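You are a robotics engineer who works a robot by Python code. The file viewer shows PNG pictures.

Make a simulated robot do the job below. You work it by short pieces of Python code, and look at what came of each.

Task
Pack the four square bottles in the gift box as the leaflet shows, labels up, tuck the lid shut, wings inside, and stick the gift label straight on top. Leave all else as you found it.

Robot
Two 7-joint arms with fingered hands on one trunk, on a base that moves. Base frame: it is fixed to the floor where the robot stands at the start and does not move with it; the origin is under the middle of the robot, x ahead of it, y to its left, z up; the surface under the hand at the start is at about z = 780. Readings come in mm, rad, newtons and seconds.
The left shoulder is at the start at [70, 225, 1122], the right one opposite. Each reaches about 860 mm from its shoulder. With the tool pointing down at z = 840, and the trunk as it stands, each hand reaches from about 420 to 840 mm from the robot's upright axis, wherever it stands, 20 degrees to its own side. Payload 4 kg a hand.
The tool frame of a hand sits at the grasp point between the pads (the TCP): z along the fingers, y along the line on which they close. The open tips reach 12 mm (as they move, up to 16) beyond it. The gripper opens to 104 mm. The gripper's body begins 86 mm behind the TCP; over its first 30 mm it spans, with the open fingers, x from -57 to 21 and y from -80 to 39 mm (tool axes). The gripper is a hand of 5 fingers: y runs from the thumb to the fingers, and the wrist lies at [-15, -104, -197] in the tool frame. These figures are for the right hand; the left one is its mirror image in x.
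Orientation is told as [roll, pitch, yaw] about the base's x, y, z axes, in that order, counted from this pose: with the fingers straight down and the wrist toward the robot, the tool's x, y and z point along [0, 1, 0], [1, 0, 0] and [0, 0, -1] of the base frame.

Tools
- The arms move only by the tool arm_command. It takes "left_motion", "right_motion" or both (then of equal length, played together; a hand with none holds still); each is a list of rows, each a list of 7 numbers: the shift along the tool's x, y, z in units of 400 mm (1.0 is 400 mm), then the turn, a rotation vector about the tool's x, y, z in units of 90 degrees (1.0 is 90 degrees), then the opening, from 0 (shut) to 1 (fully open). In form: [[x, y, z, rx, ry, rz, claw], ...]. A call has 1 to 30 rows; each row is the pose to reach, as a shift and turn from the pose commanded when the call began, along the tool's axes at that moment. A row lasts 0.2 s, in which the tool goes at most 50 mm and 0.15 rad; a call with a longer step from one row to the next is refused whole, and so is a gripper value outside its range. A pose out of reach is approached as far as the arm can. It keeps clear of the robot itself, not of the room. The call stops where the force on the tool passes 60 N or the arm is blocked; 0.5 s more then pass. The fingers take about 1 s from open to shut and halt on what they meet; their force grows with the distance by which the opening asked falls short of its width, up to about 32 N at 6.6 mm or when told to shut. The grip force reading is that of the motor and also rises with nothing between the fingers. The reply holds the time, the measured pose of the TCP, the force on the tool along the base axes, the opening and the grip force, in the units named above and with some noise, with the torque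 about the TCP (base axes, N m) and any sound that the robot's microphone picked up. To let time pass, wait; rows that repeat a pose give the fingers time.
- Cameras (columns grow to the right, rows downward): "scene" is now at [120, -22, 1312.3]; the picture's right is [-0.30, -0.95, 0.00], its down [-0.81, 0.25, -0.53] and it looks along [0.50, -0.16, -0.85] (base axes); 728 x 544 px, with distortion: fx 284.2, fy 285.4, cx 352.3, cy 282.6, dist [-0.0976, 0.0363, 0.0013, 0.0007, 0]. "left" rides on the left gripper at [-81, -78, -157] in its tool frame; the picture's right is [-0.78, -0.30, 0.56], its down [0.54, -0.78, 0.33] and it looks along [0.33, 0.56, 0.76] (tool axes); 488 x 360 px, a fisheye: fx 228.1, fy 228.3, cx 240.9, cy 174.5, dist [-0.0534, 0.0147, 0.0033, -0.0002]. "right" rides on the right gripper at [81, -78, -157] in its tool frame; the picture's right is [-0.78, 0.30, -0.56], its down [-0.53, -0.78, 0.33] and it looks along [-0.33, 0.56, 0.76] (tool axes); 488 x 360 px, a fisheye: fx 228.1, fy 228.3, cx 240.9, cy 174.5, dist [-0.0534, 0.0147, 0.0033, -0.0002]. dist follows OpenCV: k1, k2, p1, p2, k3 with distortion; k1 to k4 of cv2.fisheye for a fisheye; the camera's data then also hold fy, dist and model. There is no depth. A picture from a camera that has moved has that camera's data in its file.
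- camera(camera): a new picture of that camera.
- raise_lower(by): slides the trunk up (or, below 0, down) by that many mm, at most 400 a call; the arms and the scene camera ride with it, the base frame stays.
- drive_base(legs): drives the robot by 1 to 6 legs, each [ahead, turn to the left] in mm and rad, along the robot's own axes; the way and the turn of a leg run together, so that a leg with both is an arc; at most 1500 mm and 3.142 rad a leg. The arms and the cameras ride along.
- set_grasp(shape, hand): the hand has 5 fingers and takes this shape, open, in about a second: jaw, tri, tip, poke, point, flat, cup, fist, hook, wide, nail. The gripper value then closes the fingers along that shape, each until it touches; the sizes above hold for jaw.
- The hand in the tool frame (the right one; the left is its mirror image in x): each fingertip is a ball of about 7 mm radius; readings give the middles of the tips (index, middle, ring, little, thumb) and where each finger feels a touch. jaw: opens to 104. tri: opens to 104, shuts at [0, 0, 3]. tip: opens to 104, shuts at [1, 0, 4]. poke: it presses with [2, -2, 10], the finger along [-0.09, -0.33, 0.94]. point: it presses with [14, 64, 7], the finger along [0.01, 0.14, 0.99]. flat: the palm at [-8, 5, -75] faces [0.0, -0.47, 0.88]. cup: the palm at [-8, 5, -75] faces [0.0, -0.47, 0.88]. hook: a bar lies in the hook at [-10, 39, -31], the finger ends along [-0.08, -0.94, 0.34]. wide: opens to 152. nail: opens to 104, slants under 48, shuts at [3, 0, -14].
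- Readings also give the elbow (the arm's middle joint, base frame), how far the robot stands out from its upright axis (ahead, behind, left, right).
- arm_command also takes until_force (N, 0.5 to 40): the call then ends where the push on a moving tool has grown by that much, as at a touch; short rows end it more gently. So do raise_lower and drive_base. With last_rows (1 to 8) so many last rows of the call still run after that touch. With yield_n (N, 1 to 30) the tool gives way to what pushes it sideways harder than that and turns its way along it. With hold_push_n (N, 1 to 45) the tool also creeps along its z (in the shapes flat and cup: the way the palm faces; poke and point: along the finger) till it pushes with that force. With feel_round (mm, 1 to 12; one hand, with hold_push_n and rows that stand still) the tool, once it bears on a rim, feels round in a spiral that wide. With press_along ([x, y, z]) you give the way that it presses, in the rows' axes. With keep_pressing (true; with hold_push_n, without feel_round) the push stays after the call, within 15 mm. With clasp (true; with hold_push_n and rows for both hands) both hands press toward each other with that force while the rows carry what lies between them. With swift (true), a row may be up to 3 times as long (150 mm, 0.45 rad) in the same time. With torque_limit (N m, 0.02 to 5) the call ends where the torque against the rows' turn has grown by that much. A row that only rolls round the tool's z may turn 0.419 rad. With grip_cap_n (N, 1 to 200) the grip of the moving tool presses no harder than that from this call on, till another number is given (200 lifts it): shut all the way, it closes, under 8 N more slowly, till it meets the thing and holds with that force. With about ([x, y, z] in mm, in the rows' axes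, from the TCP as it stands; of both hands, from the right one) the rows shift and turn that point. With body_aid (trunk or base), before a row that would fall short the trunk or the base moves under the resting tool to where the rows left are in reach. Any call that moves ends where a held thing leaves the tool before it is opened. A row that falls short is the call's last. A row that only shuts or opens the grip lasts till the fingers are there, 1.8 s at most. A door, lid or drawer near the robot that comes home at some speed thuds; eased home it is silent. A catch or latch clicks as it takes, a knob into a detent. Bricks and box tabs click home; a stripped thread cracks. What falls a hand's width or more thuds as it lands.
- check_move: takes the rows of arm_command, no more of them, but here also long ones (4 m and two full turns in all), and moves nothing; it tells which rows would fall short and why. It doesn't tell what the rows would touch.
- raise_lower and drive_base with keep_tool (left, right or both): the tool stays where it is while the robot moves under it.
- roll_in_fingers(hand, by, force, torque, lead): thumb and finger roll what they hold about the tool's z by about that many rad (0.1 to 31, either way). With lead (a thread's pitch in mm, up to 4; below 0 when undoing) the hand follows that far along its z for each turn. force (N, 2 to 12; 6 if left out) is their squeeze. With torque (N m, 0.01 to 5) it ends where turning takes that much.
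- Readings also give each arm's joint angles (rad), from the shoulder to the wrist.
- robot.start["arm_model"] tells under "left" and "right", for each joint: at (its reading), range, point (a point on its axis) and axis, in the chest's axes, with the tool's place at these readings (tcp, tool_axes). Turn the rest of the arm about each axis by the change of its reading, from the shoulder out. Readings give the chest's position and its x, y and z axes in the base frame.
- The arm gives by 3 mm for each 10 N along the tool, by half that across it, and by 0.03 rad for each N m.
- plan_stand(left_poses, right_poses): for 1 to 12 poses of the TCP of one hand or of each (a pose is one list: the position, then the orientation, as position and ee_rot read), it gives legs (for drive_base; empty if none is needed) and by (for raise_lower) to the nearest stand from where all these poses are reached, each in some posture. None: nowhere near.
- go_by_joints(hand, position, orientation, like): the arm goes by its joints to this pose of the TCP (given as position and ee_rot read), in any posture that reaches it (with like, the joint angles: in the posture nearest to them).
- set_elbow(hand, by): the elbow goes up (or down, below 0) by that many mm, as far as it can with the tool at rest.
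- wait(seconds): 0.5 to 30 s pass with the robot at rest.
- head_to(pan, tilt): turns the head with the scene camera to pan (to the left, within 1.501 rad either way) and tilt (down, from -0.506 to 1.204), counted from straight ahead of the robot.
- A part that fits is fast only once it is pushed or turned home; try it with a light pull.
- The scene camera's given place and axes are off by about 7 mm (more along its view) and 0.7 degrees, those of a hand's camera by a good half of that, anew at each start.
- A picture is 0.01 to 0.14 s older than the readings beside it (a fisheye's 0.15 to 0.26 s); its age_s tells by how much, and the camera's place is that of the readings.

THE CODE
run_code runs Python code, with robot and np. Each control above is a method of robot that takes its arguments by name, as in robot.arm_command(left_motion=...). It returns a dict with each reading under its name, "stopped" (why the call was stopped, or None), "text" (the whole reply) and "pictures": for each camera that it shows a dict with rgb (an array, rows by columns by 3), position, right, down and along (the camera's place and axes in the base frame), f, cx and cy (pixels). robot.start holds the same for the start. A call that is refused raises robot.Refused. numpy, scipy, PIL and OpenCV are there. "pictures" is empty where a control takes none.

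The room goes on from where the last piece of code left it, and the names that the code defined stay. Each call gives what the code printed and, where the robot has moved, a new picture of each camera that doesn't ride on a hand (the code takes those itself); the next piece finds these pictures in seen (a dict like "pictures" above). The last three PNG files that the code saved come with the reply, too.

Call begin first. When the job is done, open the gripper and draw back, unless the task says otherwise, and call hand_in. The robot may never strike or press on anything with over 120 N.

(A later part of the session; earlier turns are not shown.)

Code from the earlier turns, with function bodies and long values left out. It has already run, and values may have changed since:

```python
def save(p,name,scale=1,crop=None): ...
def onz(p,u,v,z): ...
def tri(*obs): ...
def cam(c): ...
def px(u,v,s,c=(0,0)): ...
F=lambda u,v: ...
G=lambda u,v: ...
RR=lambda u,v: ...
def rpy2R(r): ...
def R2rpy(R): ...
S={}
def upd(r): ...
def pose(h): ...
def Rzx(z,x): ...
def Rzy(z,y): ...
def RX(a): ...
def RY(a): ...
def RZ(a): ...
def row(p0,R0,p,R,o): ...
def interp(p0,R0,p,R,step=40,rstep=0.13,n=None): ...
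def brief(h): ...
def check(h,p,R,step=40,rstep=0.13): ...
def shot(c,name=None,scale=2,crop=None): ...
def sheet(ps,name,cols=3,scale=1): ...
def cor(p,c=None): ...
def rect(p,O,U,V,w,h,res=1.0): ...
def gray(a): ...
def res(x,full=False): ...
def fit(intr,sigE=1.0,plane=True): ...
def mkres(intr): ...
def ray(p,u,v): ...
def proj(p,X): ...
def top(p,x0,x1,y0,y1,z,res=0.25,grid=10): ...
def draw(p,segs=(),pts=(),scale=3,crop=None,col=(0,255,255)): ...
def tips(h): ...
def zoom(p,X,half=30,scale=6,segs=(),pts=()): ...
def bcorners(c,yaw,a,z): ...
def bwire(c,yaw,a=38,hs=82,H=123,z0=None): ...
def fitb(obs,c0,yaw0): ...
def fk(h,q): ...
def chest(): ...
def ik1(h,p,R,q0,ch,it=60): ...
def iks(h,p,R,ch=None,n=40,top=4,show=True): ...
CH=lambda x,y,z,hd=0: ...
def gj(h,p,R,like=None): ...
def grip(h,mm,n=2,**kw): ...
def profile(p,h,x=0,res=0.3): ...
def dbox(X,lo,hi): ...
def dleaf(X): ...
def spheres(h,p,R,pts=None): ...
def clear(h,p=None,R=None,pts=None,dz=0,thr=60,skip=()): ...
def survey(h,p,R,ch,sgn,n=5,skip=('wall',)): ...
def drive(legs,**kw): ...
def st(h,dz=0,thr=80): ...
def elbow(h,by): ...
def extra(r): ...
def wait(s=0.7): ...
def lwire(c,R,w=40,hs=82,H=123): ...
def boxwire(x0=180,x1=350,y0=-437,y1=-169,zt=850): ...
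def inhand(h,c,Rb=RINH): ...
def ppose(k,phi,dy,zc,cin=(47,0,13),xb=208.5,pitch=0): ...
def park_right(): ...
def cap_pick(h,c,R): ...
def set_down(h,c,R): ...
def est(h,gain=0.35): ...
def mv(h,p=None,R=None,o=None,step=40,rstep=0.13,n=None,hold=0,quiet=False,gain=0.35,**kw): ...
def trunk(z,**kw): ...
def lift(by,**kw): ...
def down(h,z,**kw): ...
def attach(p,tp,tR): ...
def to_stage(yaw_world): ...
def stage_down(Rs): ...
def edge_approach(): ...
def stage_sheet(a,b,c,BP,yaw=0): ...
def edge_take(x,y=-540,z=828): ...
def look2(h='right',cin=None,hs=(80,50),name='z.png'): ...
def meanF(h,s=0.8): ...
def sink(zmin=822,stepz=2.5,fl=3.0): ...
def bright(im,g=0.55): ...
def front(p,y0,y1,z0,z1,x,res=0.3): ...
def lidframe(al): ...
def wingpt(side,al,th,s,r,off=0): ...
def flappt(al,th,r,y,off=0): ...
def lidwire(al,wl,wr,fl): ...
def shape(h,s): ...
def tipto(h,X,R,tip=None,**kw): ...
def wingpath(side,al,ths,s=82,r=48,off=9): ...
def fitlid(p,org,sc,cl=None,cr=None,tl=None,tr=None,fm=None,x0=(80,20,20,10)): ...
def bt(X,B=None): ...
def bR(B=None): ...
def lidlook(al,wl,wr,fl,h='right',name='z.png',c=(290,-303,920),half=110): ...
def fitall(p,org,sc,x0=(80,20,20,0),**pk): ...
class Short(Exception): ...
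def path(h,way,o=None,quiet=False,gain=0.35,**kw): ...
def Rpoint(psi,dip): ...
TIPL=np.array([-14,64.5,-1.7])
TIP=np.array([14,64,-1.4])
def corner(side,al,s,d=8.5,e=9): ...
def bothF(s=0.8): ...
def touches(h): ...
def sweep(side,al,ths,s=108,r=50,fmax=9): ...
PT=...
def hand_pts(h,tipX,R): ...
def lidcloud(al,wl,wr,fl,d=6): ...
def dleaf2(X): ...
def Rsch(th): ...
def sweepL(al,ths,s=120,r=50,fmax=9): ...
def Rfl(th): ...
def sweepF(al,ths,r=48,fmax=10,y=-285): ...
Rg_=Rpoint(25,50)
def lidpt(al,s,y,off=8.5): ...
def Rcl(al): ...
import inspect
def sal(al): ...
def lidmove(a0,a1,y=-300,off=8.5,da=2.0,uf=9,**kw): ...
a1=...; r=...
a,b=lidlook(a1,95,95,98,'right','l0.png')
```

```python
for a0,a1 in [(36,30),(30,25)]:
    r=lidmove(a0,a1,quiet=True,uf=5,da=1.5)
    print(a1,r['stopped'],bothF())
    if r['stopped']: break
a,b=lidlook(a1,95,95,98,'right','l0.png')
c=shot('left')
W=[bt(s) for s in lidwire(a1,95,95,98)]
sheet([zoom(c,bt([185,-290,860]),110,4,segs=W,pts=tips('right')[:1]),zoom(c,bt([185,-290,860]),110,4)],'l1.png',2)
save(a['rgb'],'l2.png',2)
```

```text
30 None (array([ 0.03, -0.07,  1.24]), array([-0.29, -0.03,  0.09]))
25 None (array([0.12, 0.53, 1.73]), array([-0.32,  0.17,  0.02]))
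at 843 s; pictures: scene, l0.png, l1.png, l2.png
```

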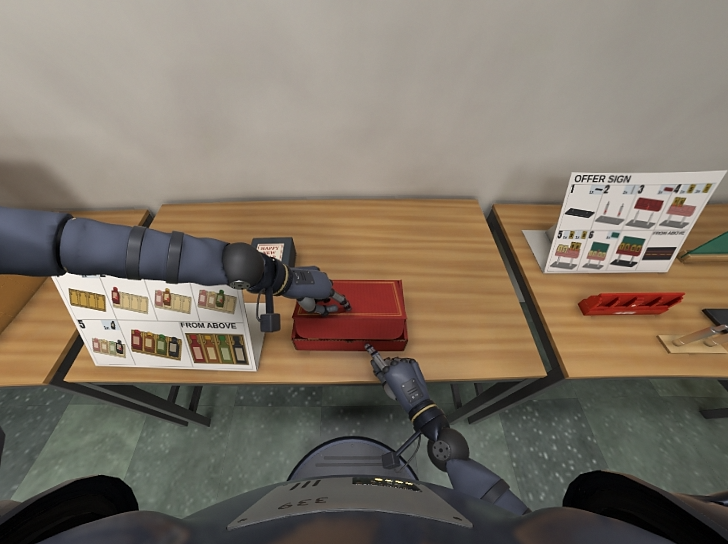

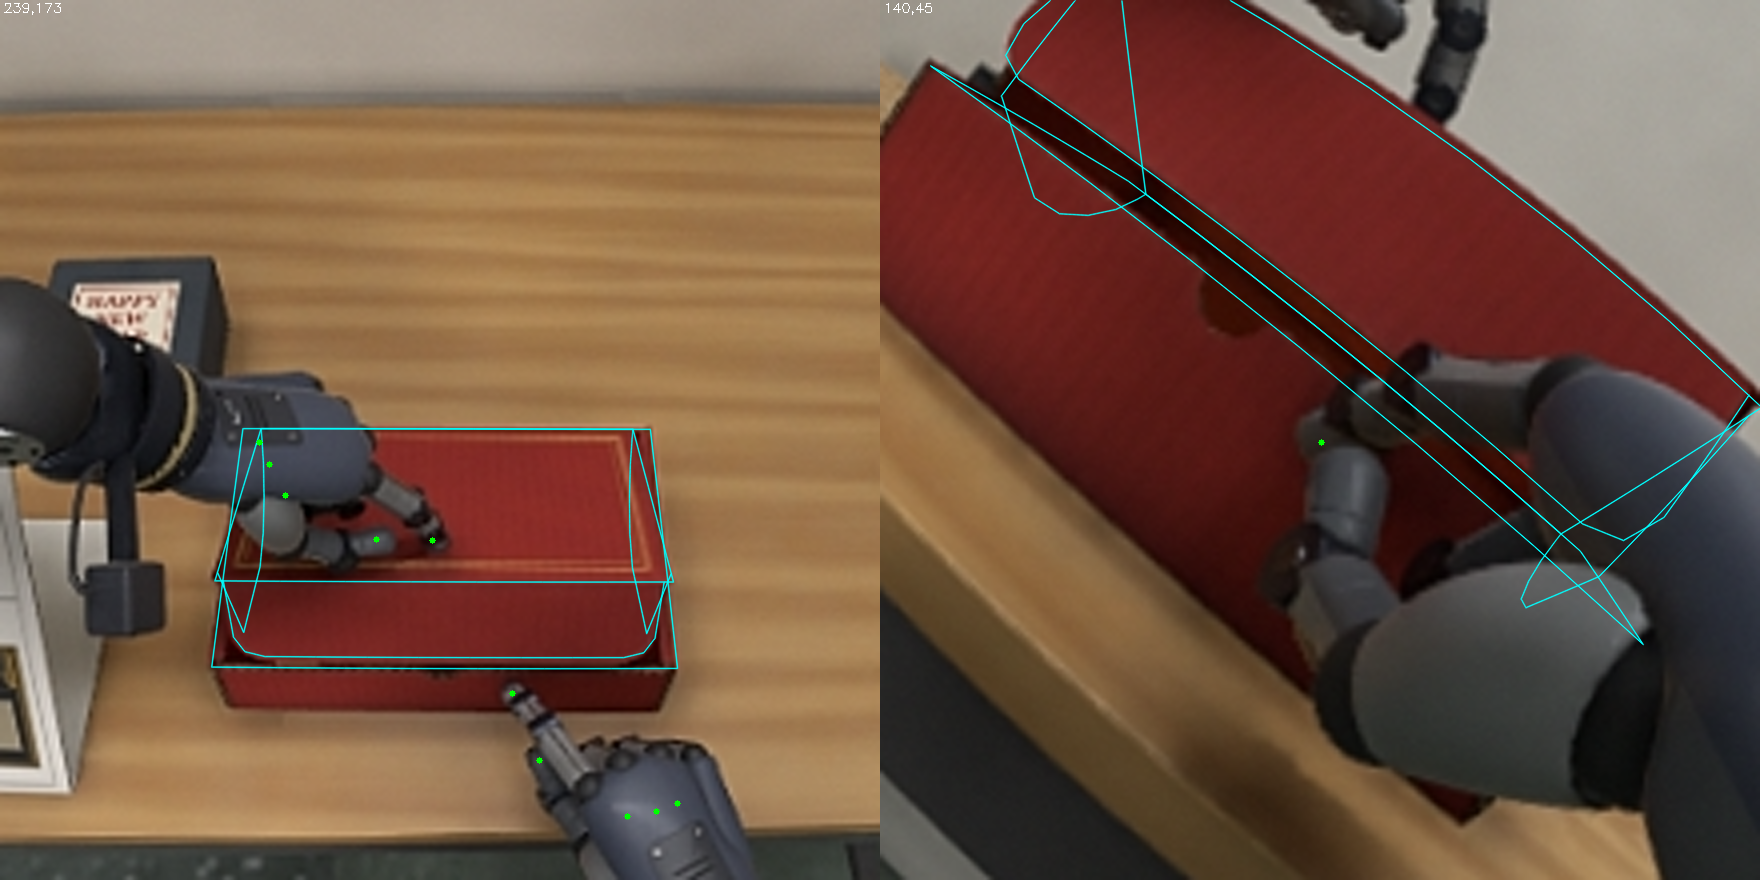

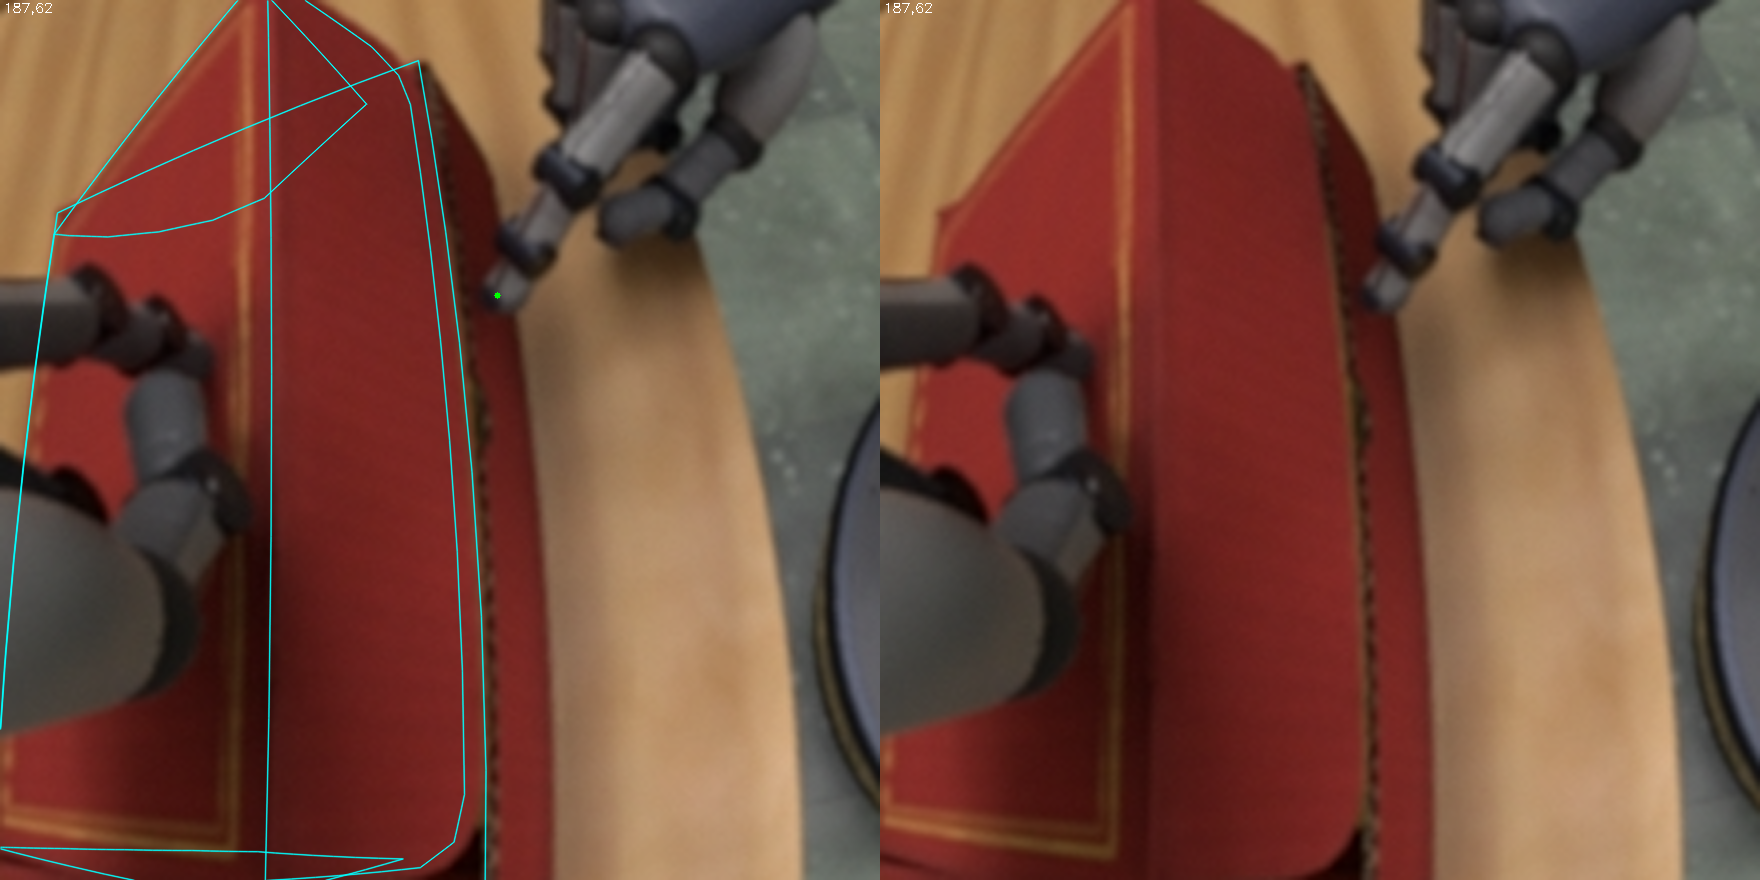

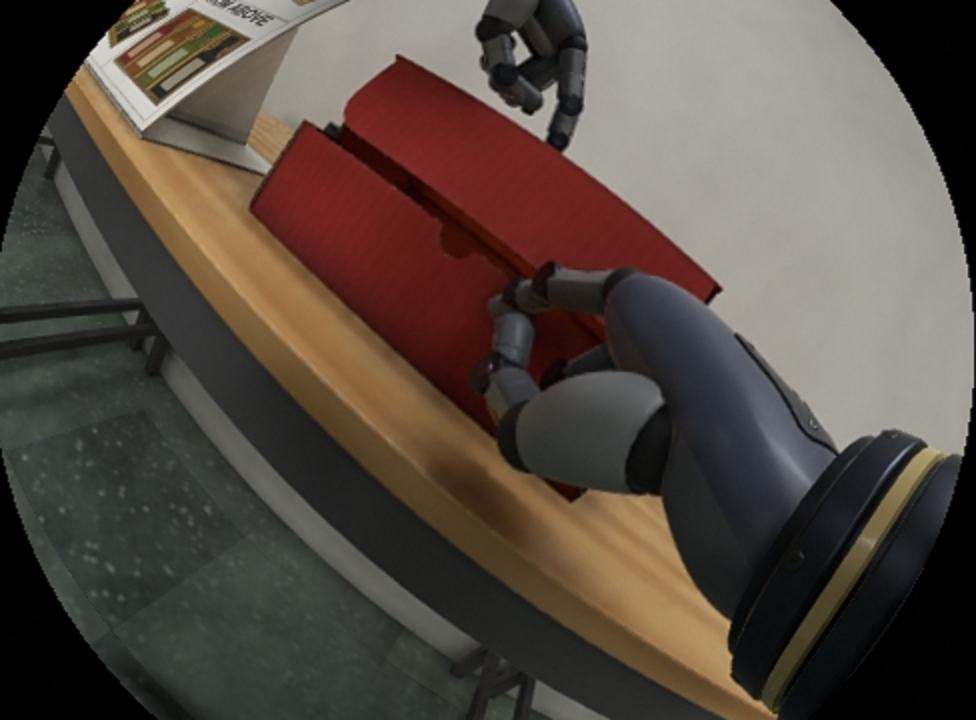

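```python
tipto('right',[160,-335,838],Rg_,TIP,quiet=True)
tipto('right',[160,-325,868],Rg_,TIP,quiet=True)
r=lidmove(25,24,quiet=True,uf=5,da=1)
for x in [165,168,170,172,174]:
    tipto('right',[x,-325,868],Rg_,TIP,quiet=True,until_force=4)
    F=bothF(0.5)
    print(x,tips('right')[0],touches('right')[0],F)
    if touches('right')[0] is not None: break
a,b=lidlook(24,95,95,97,'right','l0.png')
c=shot('left')
W=[bt(s) for s in lidwire(24,95,95,97)]
sheet([zoom(c,bt([185,-290,860]),110,4,segs=W,pts=tips('right')[:1]),zoom(c,bt([185,-290,860]),110,4)],'l1.png',2)
```

```text
Traceback (most recent call last):
  File "code105", line 7, in <module>
    print(x,tips('right')[0],touches('right')[0],F)
                             ~~~~~~~~~~~~~~~~^^^
TypeError: 'NoneType' object is not subscriptable
at 847 s; pictures: scene
```

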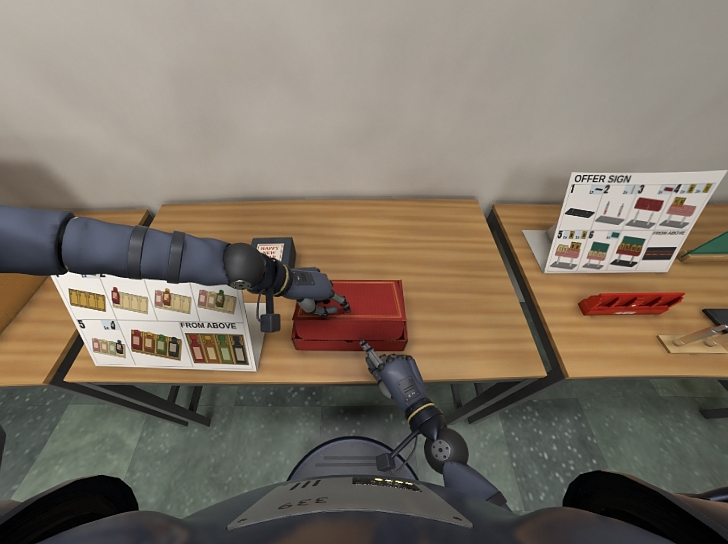

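```python
def tch(h):
    t=touches(h); return t if t else [None]*5
for x in [168,170,172,174,176]:
    tipto('right',[x,-325,868],Rg_,TIP,quiet=True,until_force=4)
    F=bothF(0.5)
    print(x,tips('right')[0],tch('right'),F)
    if tch('right')[0] is not None: break
def look3(al,fl):
    a,b=lidlook(al,95,95,fl,'right','l0.png')
    c=shot('left')
    W=[bt(s) for s in lidwire(al,95,95,fl)]
    sheet([zoom(c,bt([185,-290,860]),110,4,segs=W,pts=tips('right')[:1]),zoom(c,bt([185,-290,860]),110,4)],'l1.png',2)
    return a,b,c
a,b,c=look3(24,97)
```

```text
168 [ 168.034 -324.935  865.147] [None, None, None, None, None] (array([ 0.43, -0.48,  0.51]), array([ 0.11, -0.35,  0.23]))
170 [ 169.565 -326.658  865.589] [None, None, None, None, None] (array([ 0.58, -0.03,  0.81]), array([0.22, 0.14, 0.01]))
172 [ 172.489 -325.96   866.409] [[10.8, 68.7, 5.1], None, None, None, None] (array([ 0.37, -0.42,  1.2 ]), array([-0.87,  0.05, -0.3 ]))
at 850 s; pictures: scene, l0.png, l1.png
```

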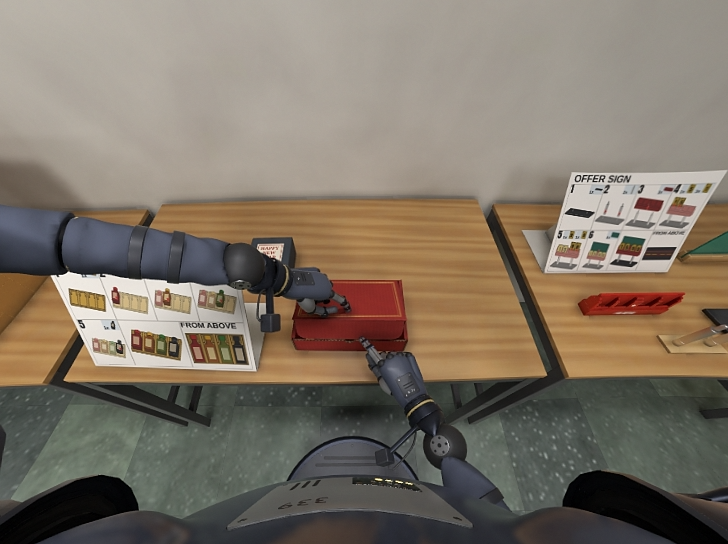

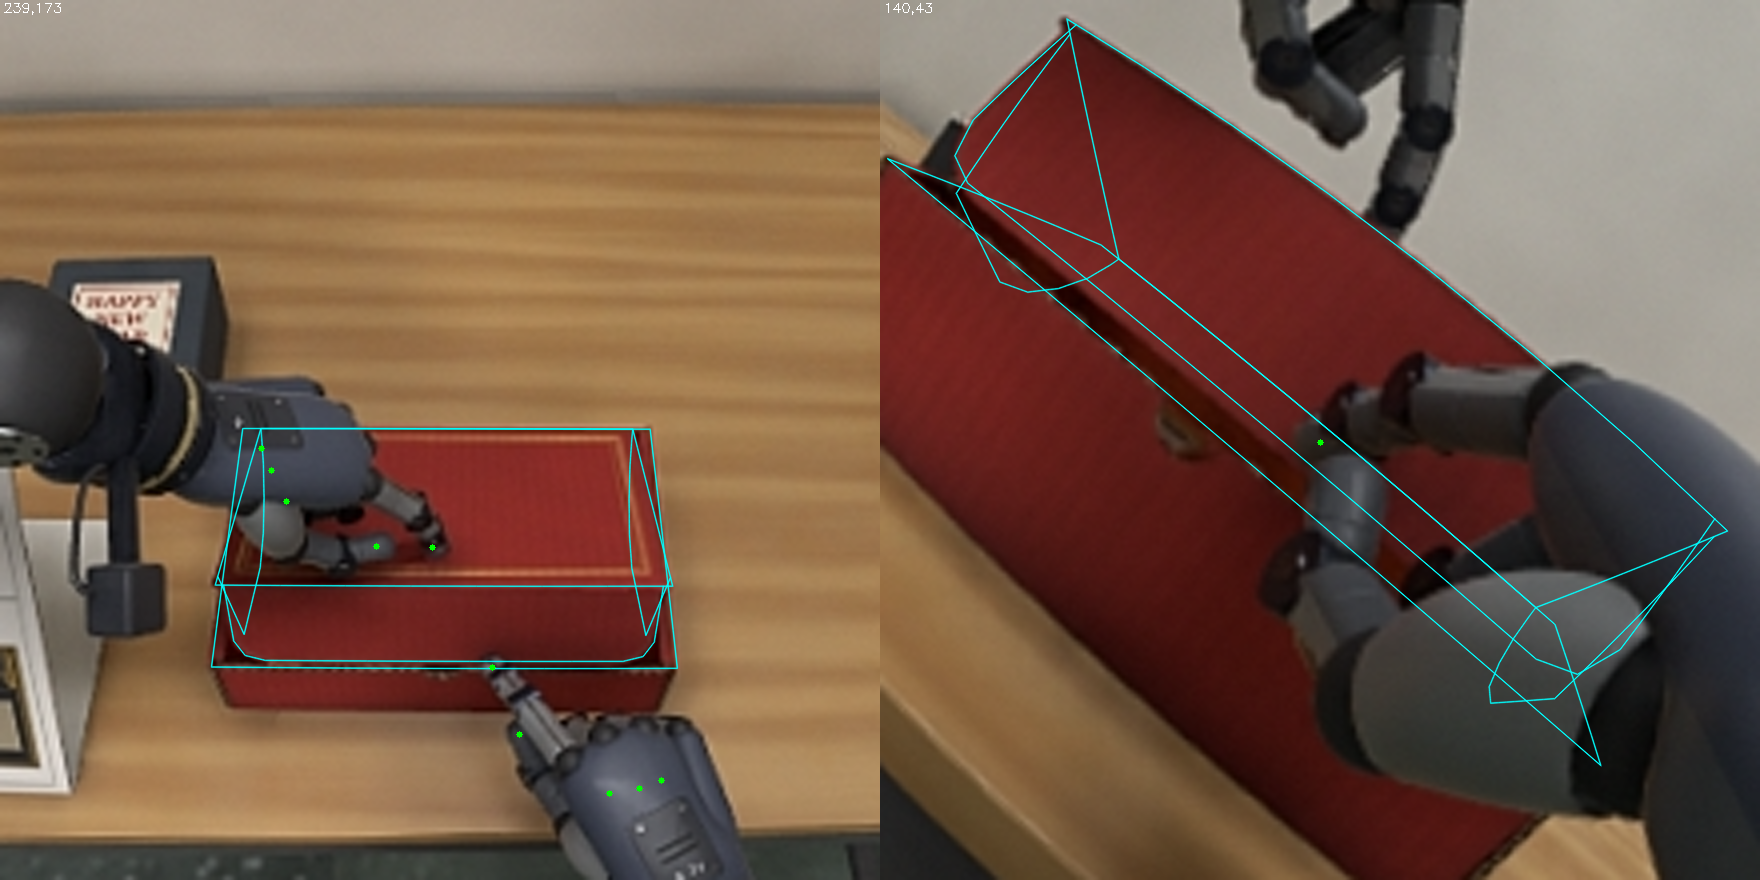

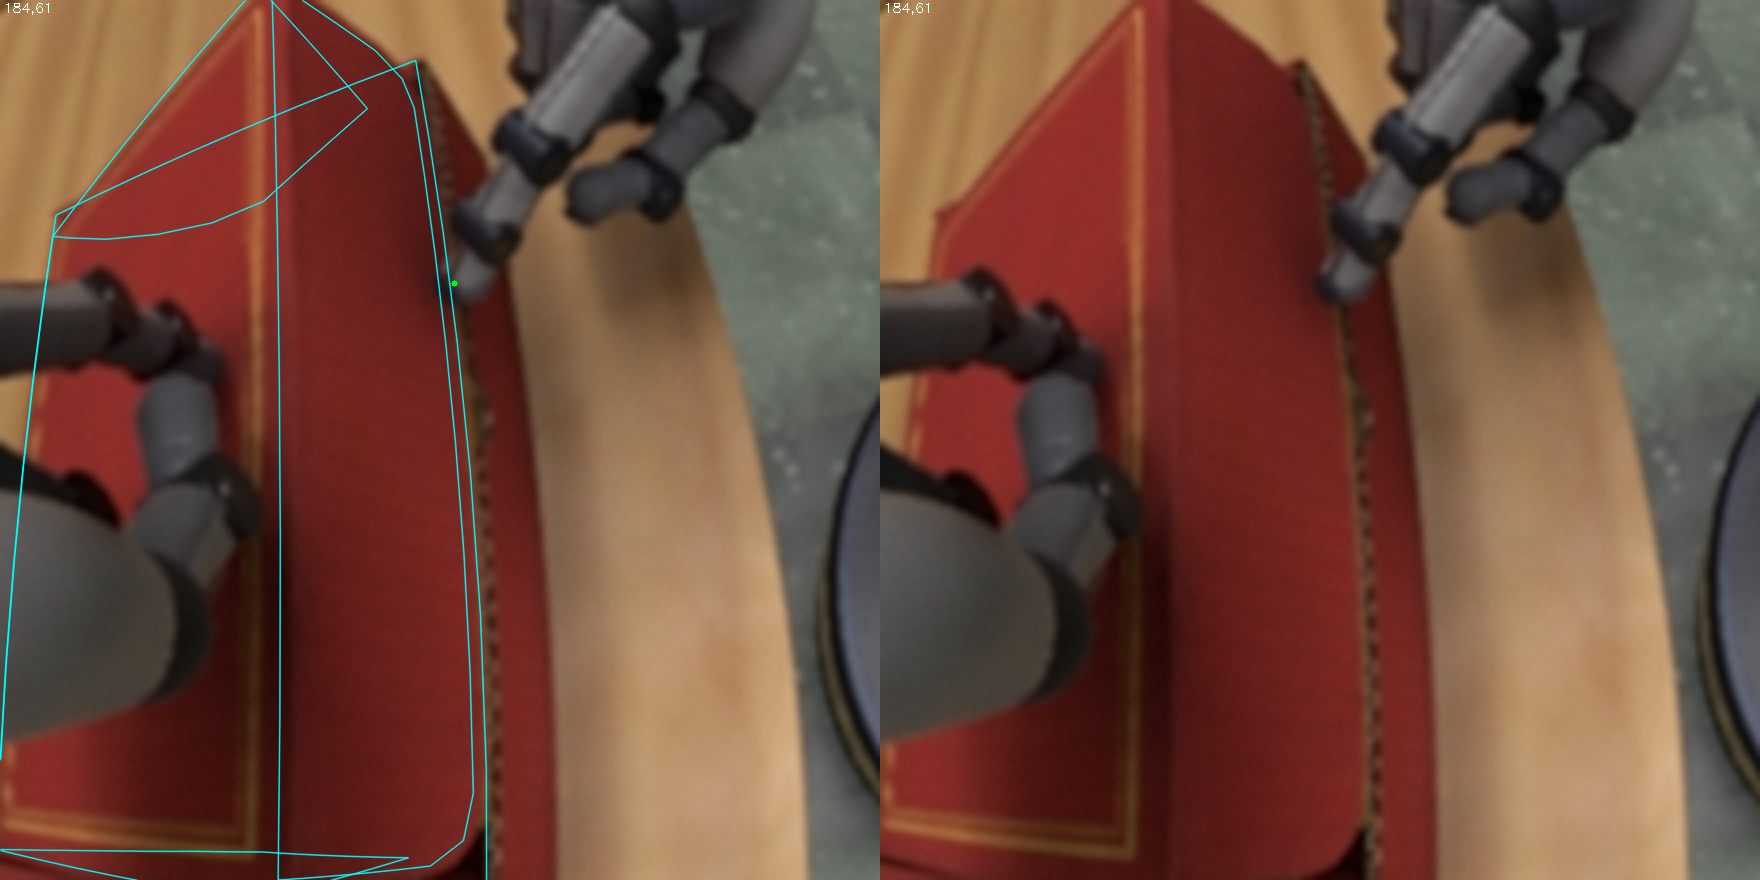

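```python
for x in [175,177.5,179.5]:
    r=tipto('right',[x,-325,869],Rg_,TIP,quiet=True,until_force=4)
    F=bothF(0.5)
    print(x,r['stopped'],tips('right')[0],tch('right'),F)
a,b,c=look3(24,103)
```

```text
175 None [ 172.968 -326.628  867.818] [[10.2, 69.8, 4.8], None, None, None, None] (array([0.49, 0.19, 0.97]), array([-0.54,  0.46, -0.34]))
177.5 None [ 176.697 -323.995  868.756] [[11.7, 69.5, 5.0], None, None, None, None] (array([0.43, 0.07, 1.41]), array([-1.26, -0.11, -0.05]))
179.5 None [ 178.957 -323.22   866.822] [[10.6, 69.4, 4.9], None, None, None, None] (array([ 0.85, -0.2 ,  0.74]), array([-1.54,  0.6 , -0.23]))
at 854 s; pictures: scene, l0.png, l1.png
```

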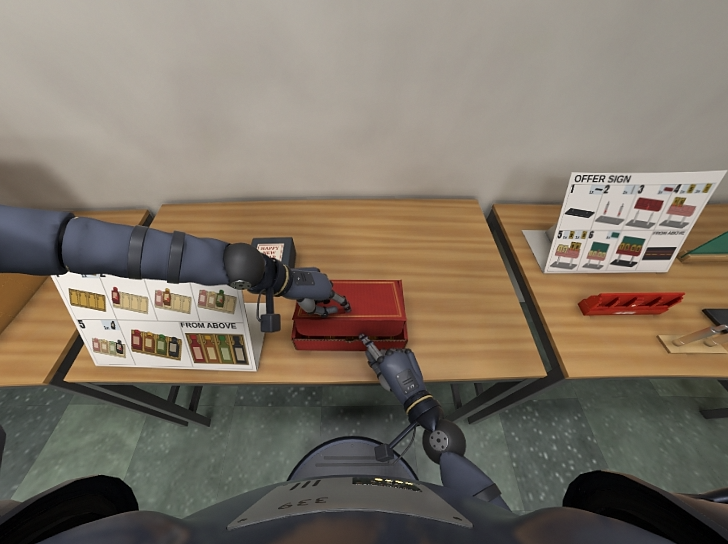

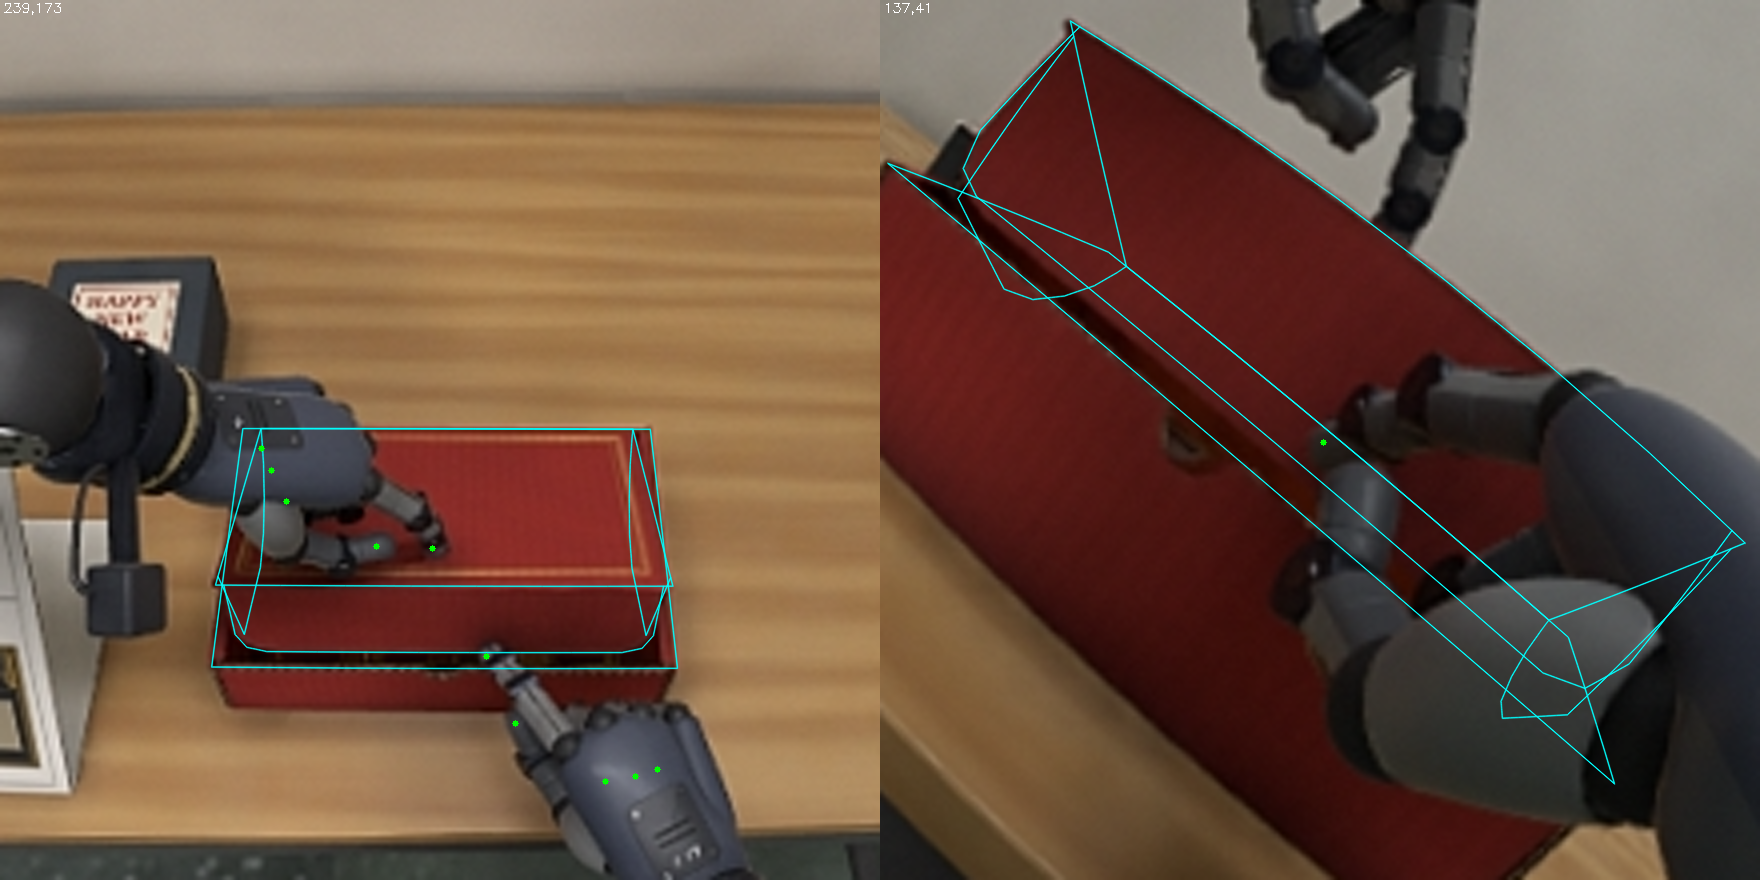

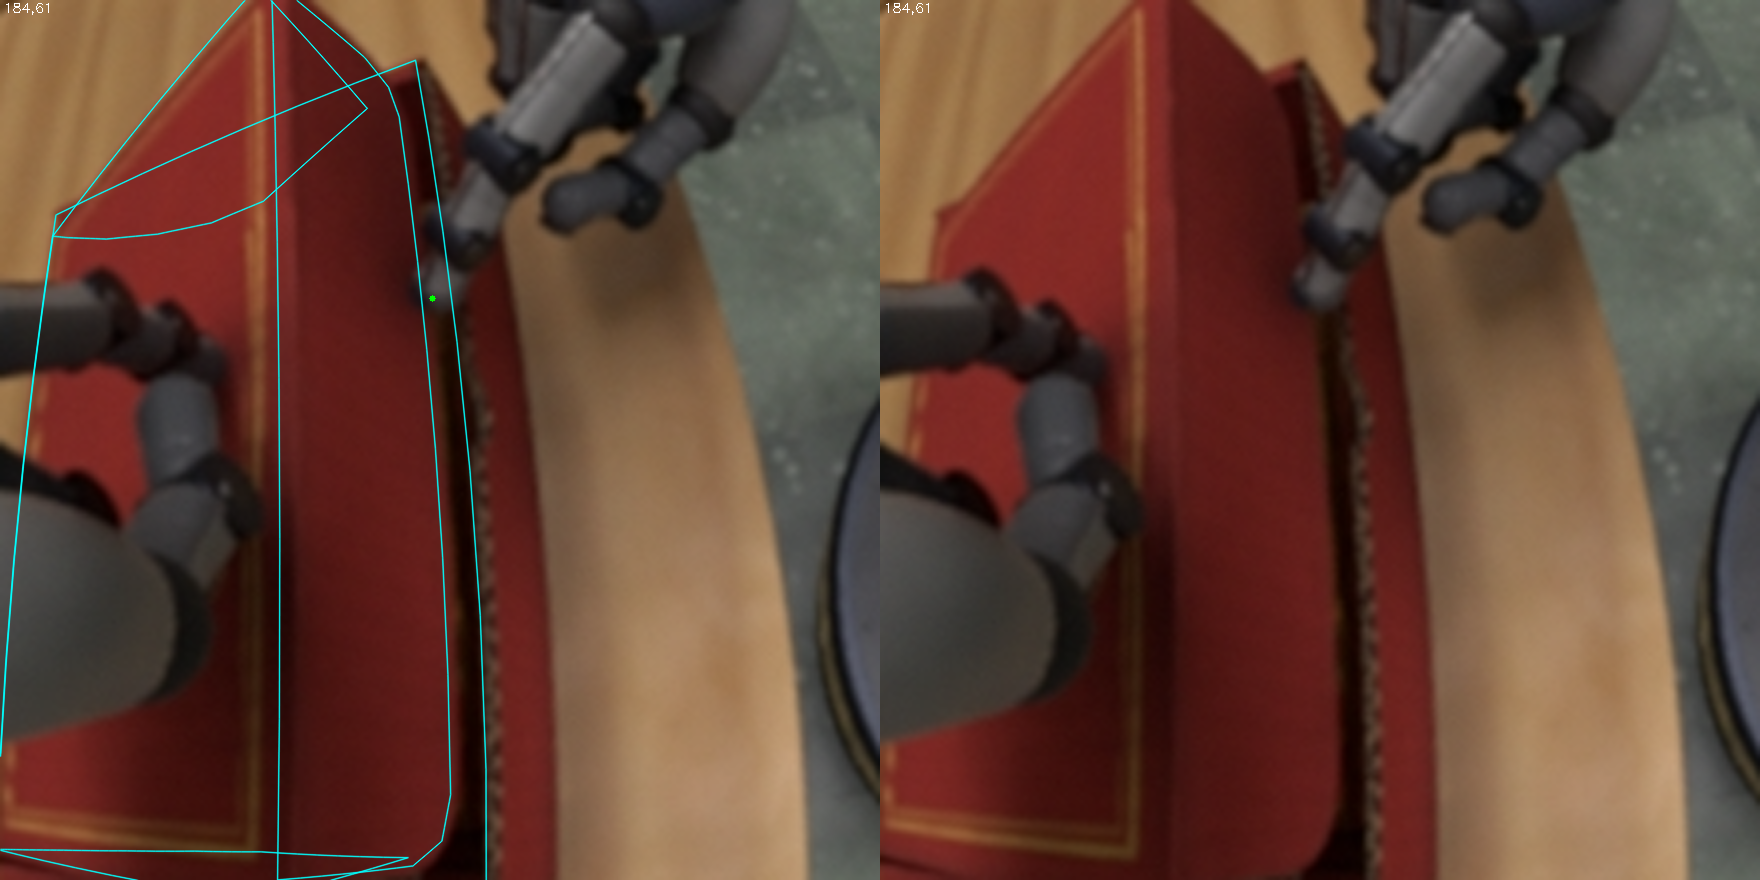

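```python
for a0,a1 in [(24,22),(22,20),(20,18)]:
    r=lidmove(a0,a1,quiet=True,uf=5,da=1)
    print(a1,r['stopped'],bothF(), tips('left')[0], lidpt(a1,sal(a1),-300))
    if r['stopped']: break
a,b,c=look3(a1,103)
```

```text
22 None (array([1.08, 0.57, 1.38]), array([-1.29, -0.21, -0.56])) [ 223.366 -294.759  908.716] [ 222.699 -296.286  909.577]
20 None (array([0.53, 0.07, 0.83]), array([-1.02,  0.33, -0.07])) [ 220.078 -294.109  902.867] [ 220.696 -296.255  905.186]
18 None (array([0.29, 0.2 , 1.89]), array([-1.69, -0.11, -0.69])) [ 217.43  -294.898  898.53 ] [ 218.847 -296.227  900.728]
at 859 s; pictures: scene, l0.png, l1.png
```

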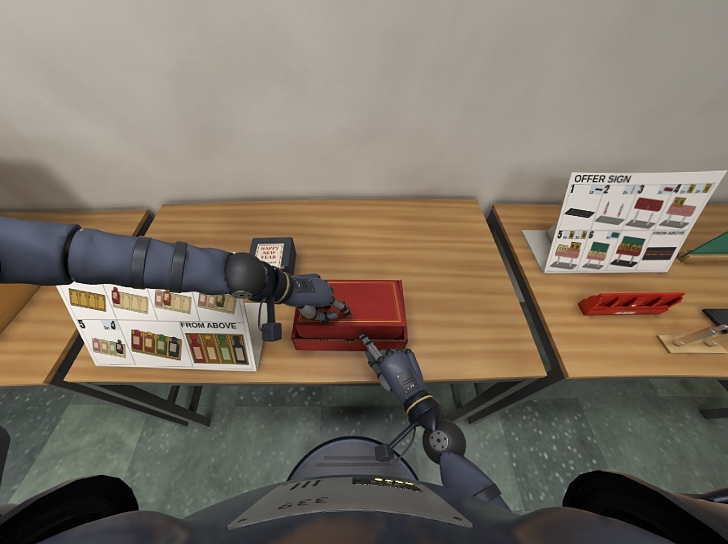

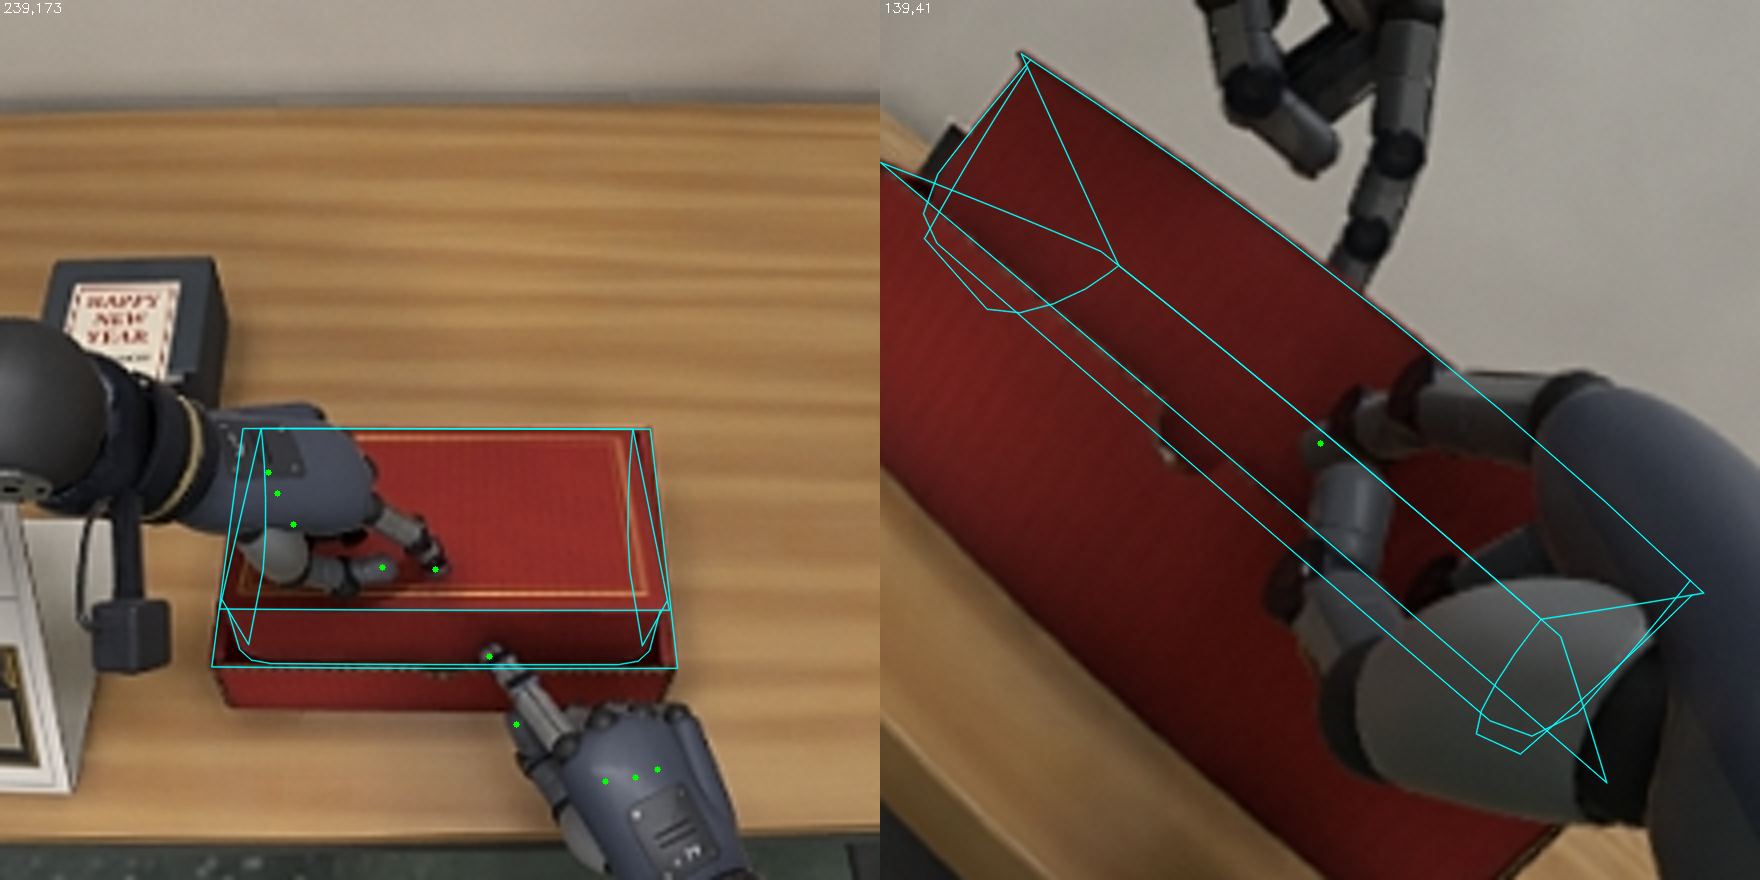

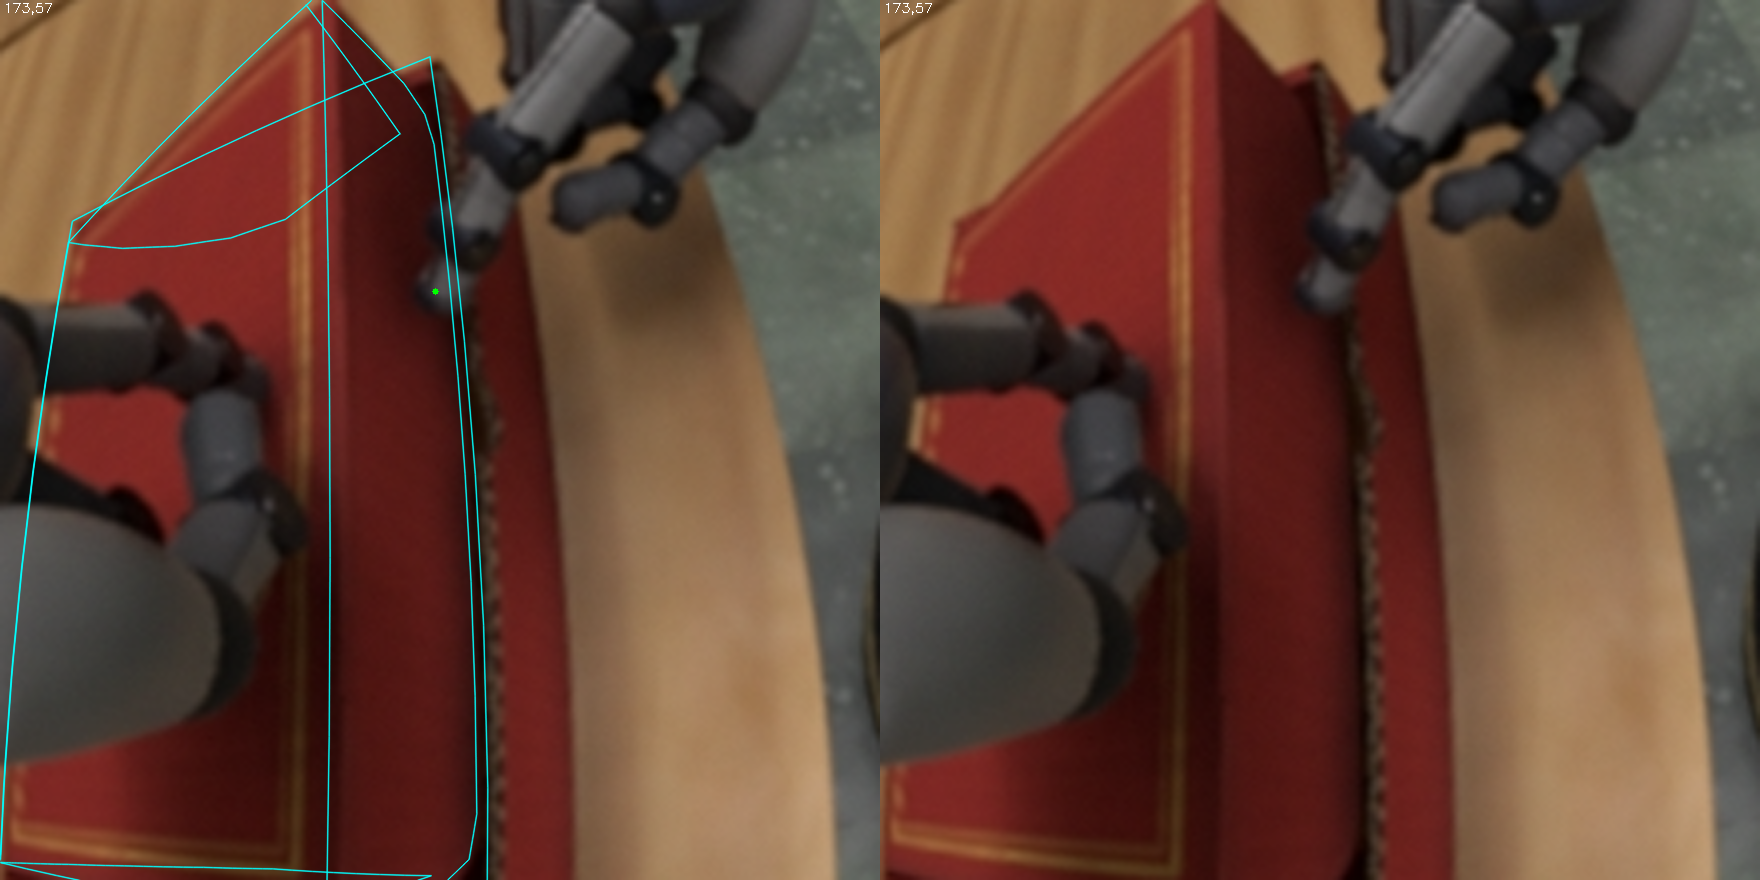

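```python
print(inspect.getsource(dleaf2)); print(PT)
tipto('right',[155,-330,869],Rg_,TIP,quiet=True)
for al in [18,10,0]:
    P,rr=hand_pts('left',lidpt(al,140,-300),Rcl(al))
    print(al,np.round([dleaf2(p) for p in P]-rr) if True else None)
print(S['left_elbow'],S['left_joint angles'])
a,b,c=look3(18,100)
```

```text
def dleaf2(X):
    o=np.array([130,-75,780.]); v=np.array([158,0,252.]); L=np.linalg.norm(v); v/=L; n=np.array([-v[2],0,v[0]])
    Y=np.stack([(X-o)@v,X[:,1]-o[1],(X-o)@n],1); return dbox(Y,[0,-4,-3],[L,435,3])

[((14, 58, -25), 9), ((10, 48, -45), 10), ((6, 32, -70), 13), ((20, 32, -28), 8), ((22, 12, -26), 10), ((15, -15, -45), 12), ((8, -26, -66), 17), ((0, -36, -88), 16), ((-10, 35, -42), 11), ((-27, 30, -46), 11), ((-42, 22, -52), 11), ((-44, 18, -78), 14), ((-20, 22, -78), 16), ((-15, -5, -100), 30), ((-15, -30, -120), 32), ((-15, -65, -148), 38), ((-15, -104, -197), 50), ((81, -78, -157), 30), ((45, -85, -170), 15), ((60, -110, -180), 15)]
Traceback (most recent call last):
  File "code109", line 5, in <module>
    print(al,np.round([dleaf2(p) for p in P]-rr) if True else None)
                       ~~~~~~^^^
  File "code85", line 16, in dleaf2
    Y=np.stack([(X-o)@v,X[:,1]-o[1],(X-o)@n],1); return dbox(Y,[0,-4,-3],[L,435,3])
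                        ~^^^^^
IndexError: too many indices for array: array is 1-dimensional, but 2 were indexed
at 860 s; pictures: scene
```

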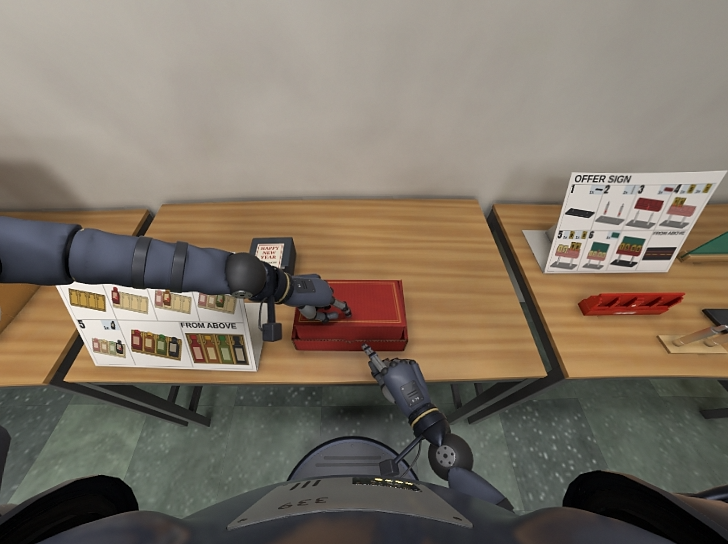

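```python
for al in [18,10,0]:
    P,rr=hand_pts('left',lidpt(al,140,-300),Rcl(al))
    w=P[16]; e=np.array(S['left_elbow'])-[0,0,(18-al)*2.4]
    FA=np.array([w+(e-w)*t for t in np.linspace(0,1,8)])
    print(al,np.round((dleaf2(P)-rr).min()),np.round(dleaf2(FA)-50))
print(S['left_elbow'],S['left_joint angles'])
for a0,a1 in [(18,14),(14,10),(10,6)]:
    r=lidmove(a0,a1,quiet=True,uf=6,da=1)
    print(a1,r['stopped'],[l for l in r['text'].split('\n') if 'sound' in l or 'click' in l],bothF(), tips('left')[0], lidpt(a1,sal(a1),-300))
    if r['stopped']: break
a,b,c=look3(a1,92)
```

```text
18 80.0 [ 80.  92. 113. 136. 159. 182. 205. 229.]
10 75.0 [ 75.  85. 105. 126. 147. 169. 191. 214.]
0 66.0 [ 66.  75.  94. 113. 133. 154. 175. 197.]
[109.7, 131.0, 1249.9] [1.529, 0.723, -2.117, 1.997, 1.04, -0.44, 0.342]
14 None [] (array([ 0.51, -0.04,  0.89]), array([ 0.07, -0.16,  0.03])) [ 215.024 -294.568  889.943] [ 215.622 -296.177  891.633]
10 None [] (array([0.59, 0.12, 0.88]), array([ 0.13,  0.19, -0.25])) [ 211.34  -294.284  883.543] [ 213.04  -296.138  882.334]
6 None [] (array([0.09, 0.57, 1.23]), array([ 0.05, -0.04,  0.13])) [ 210.386 -295.875  872.53 ] [ 211.112 -296.108  872.878]
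at 866 s; pictures: scene, l0.png, l1.png
```

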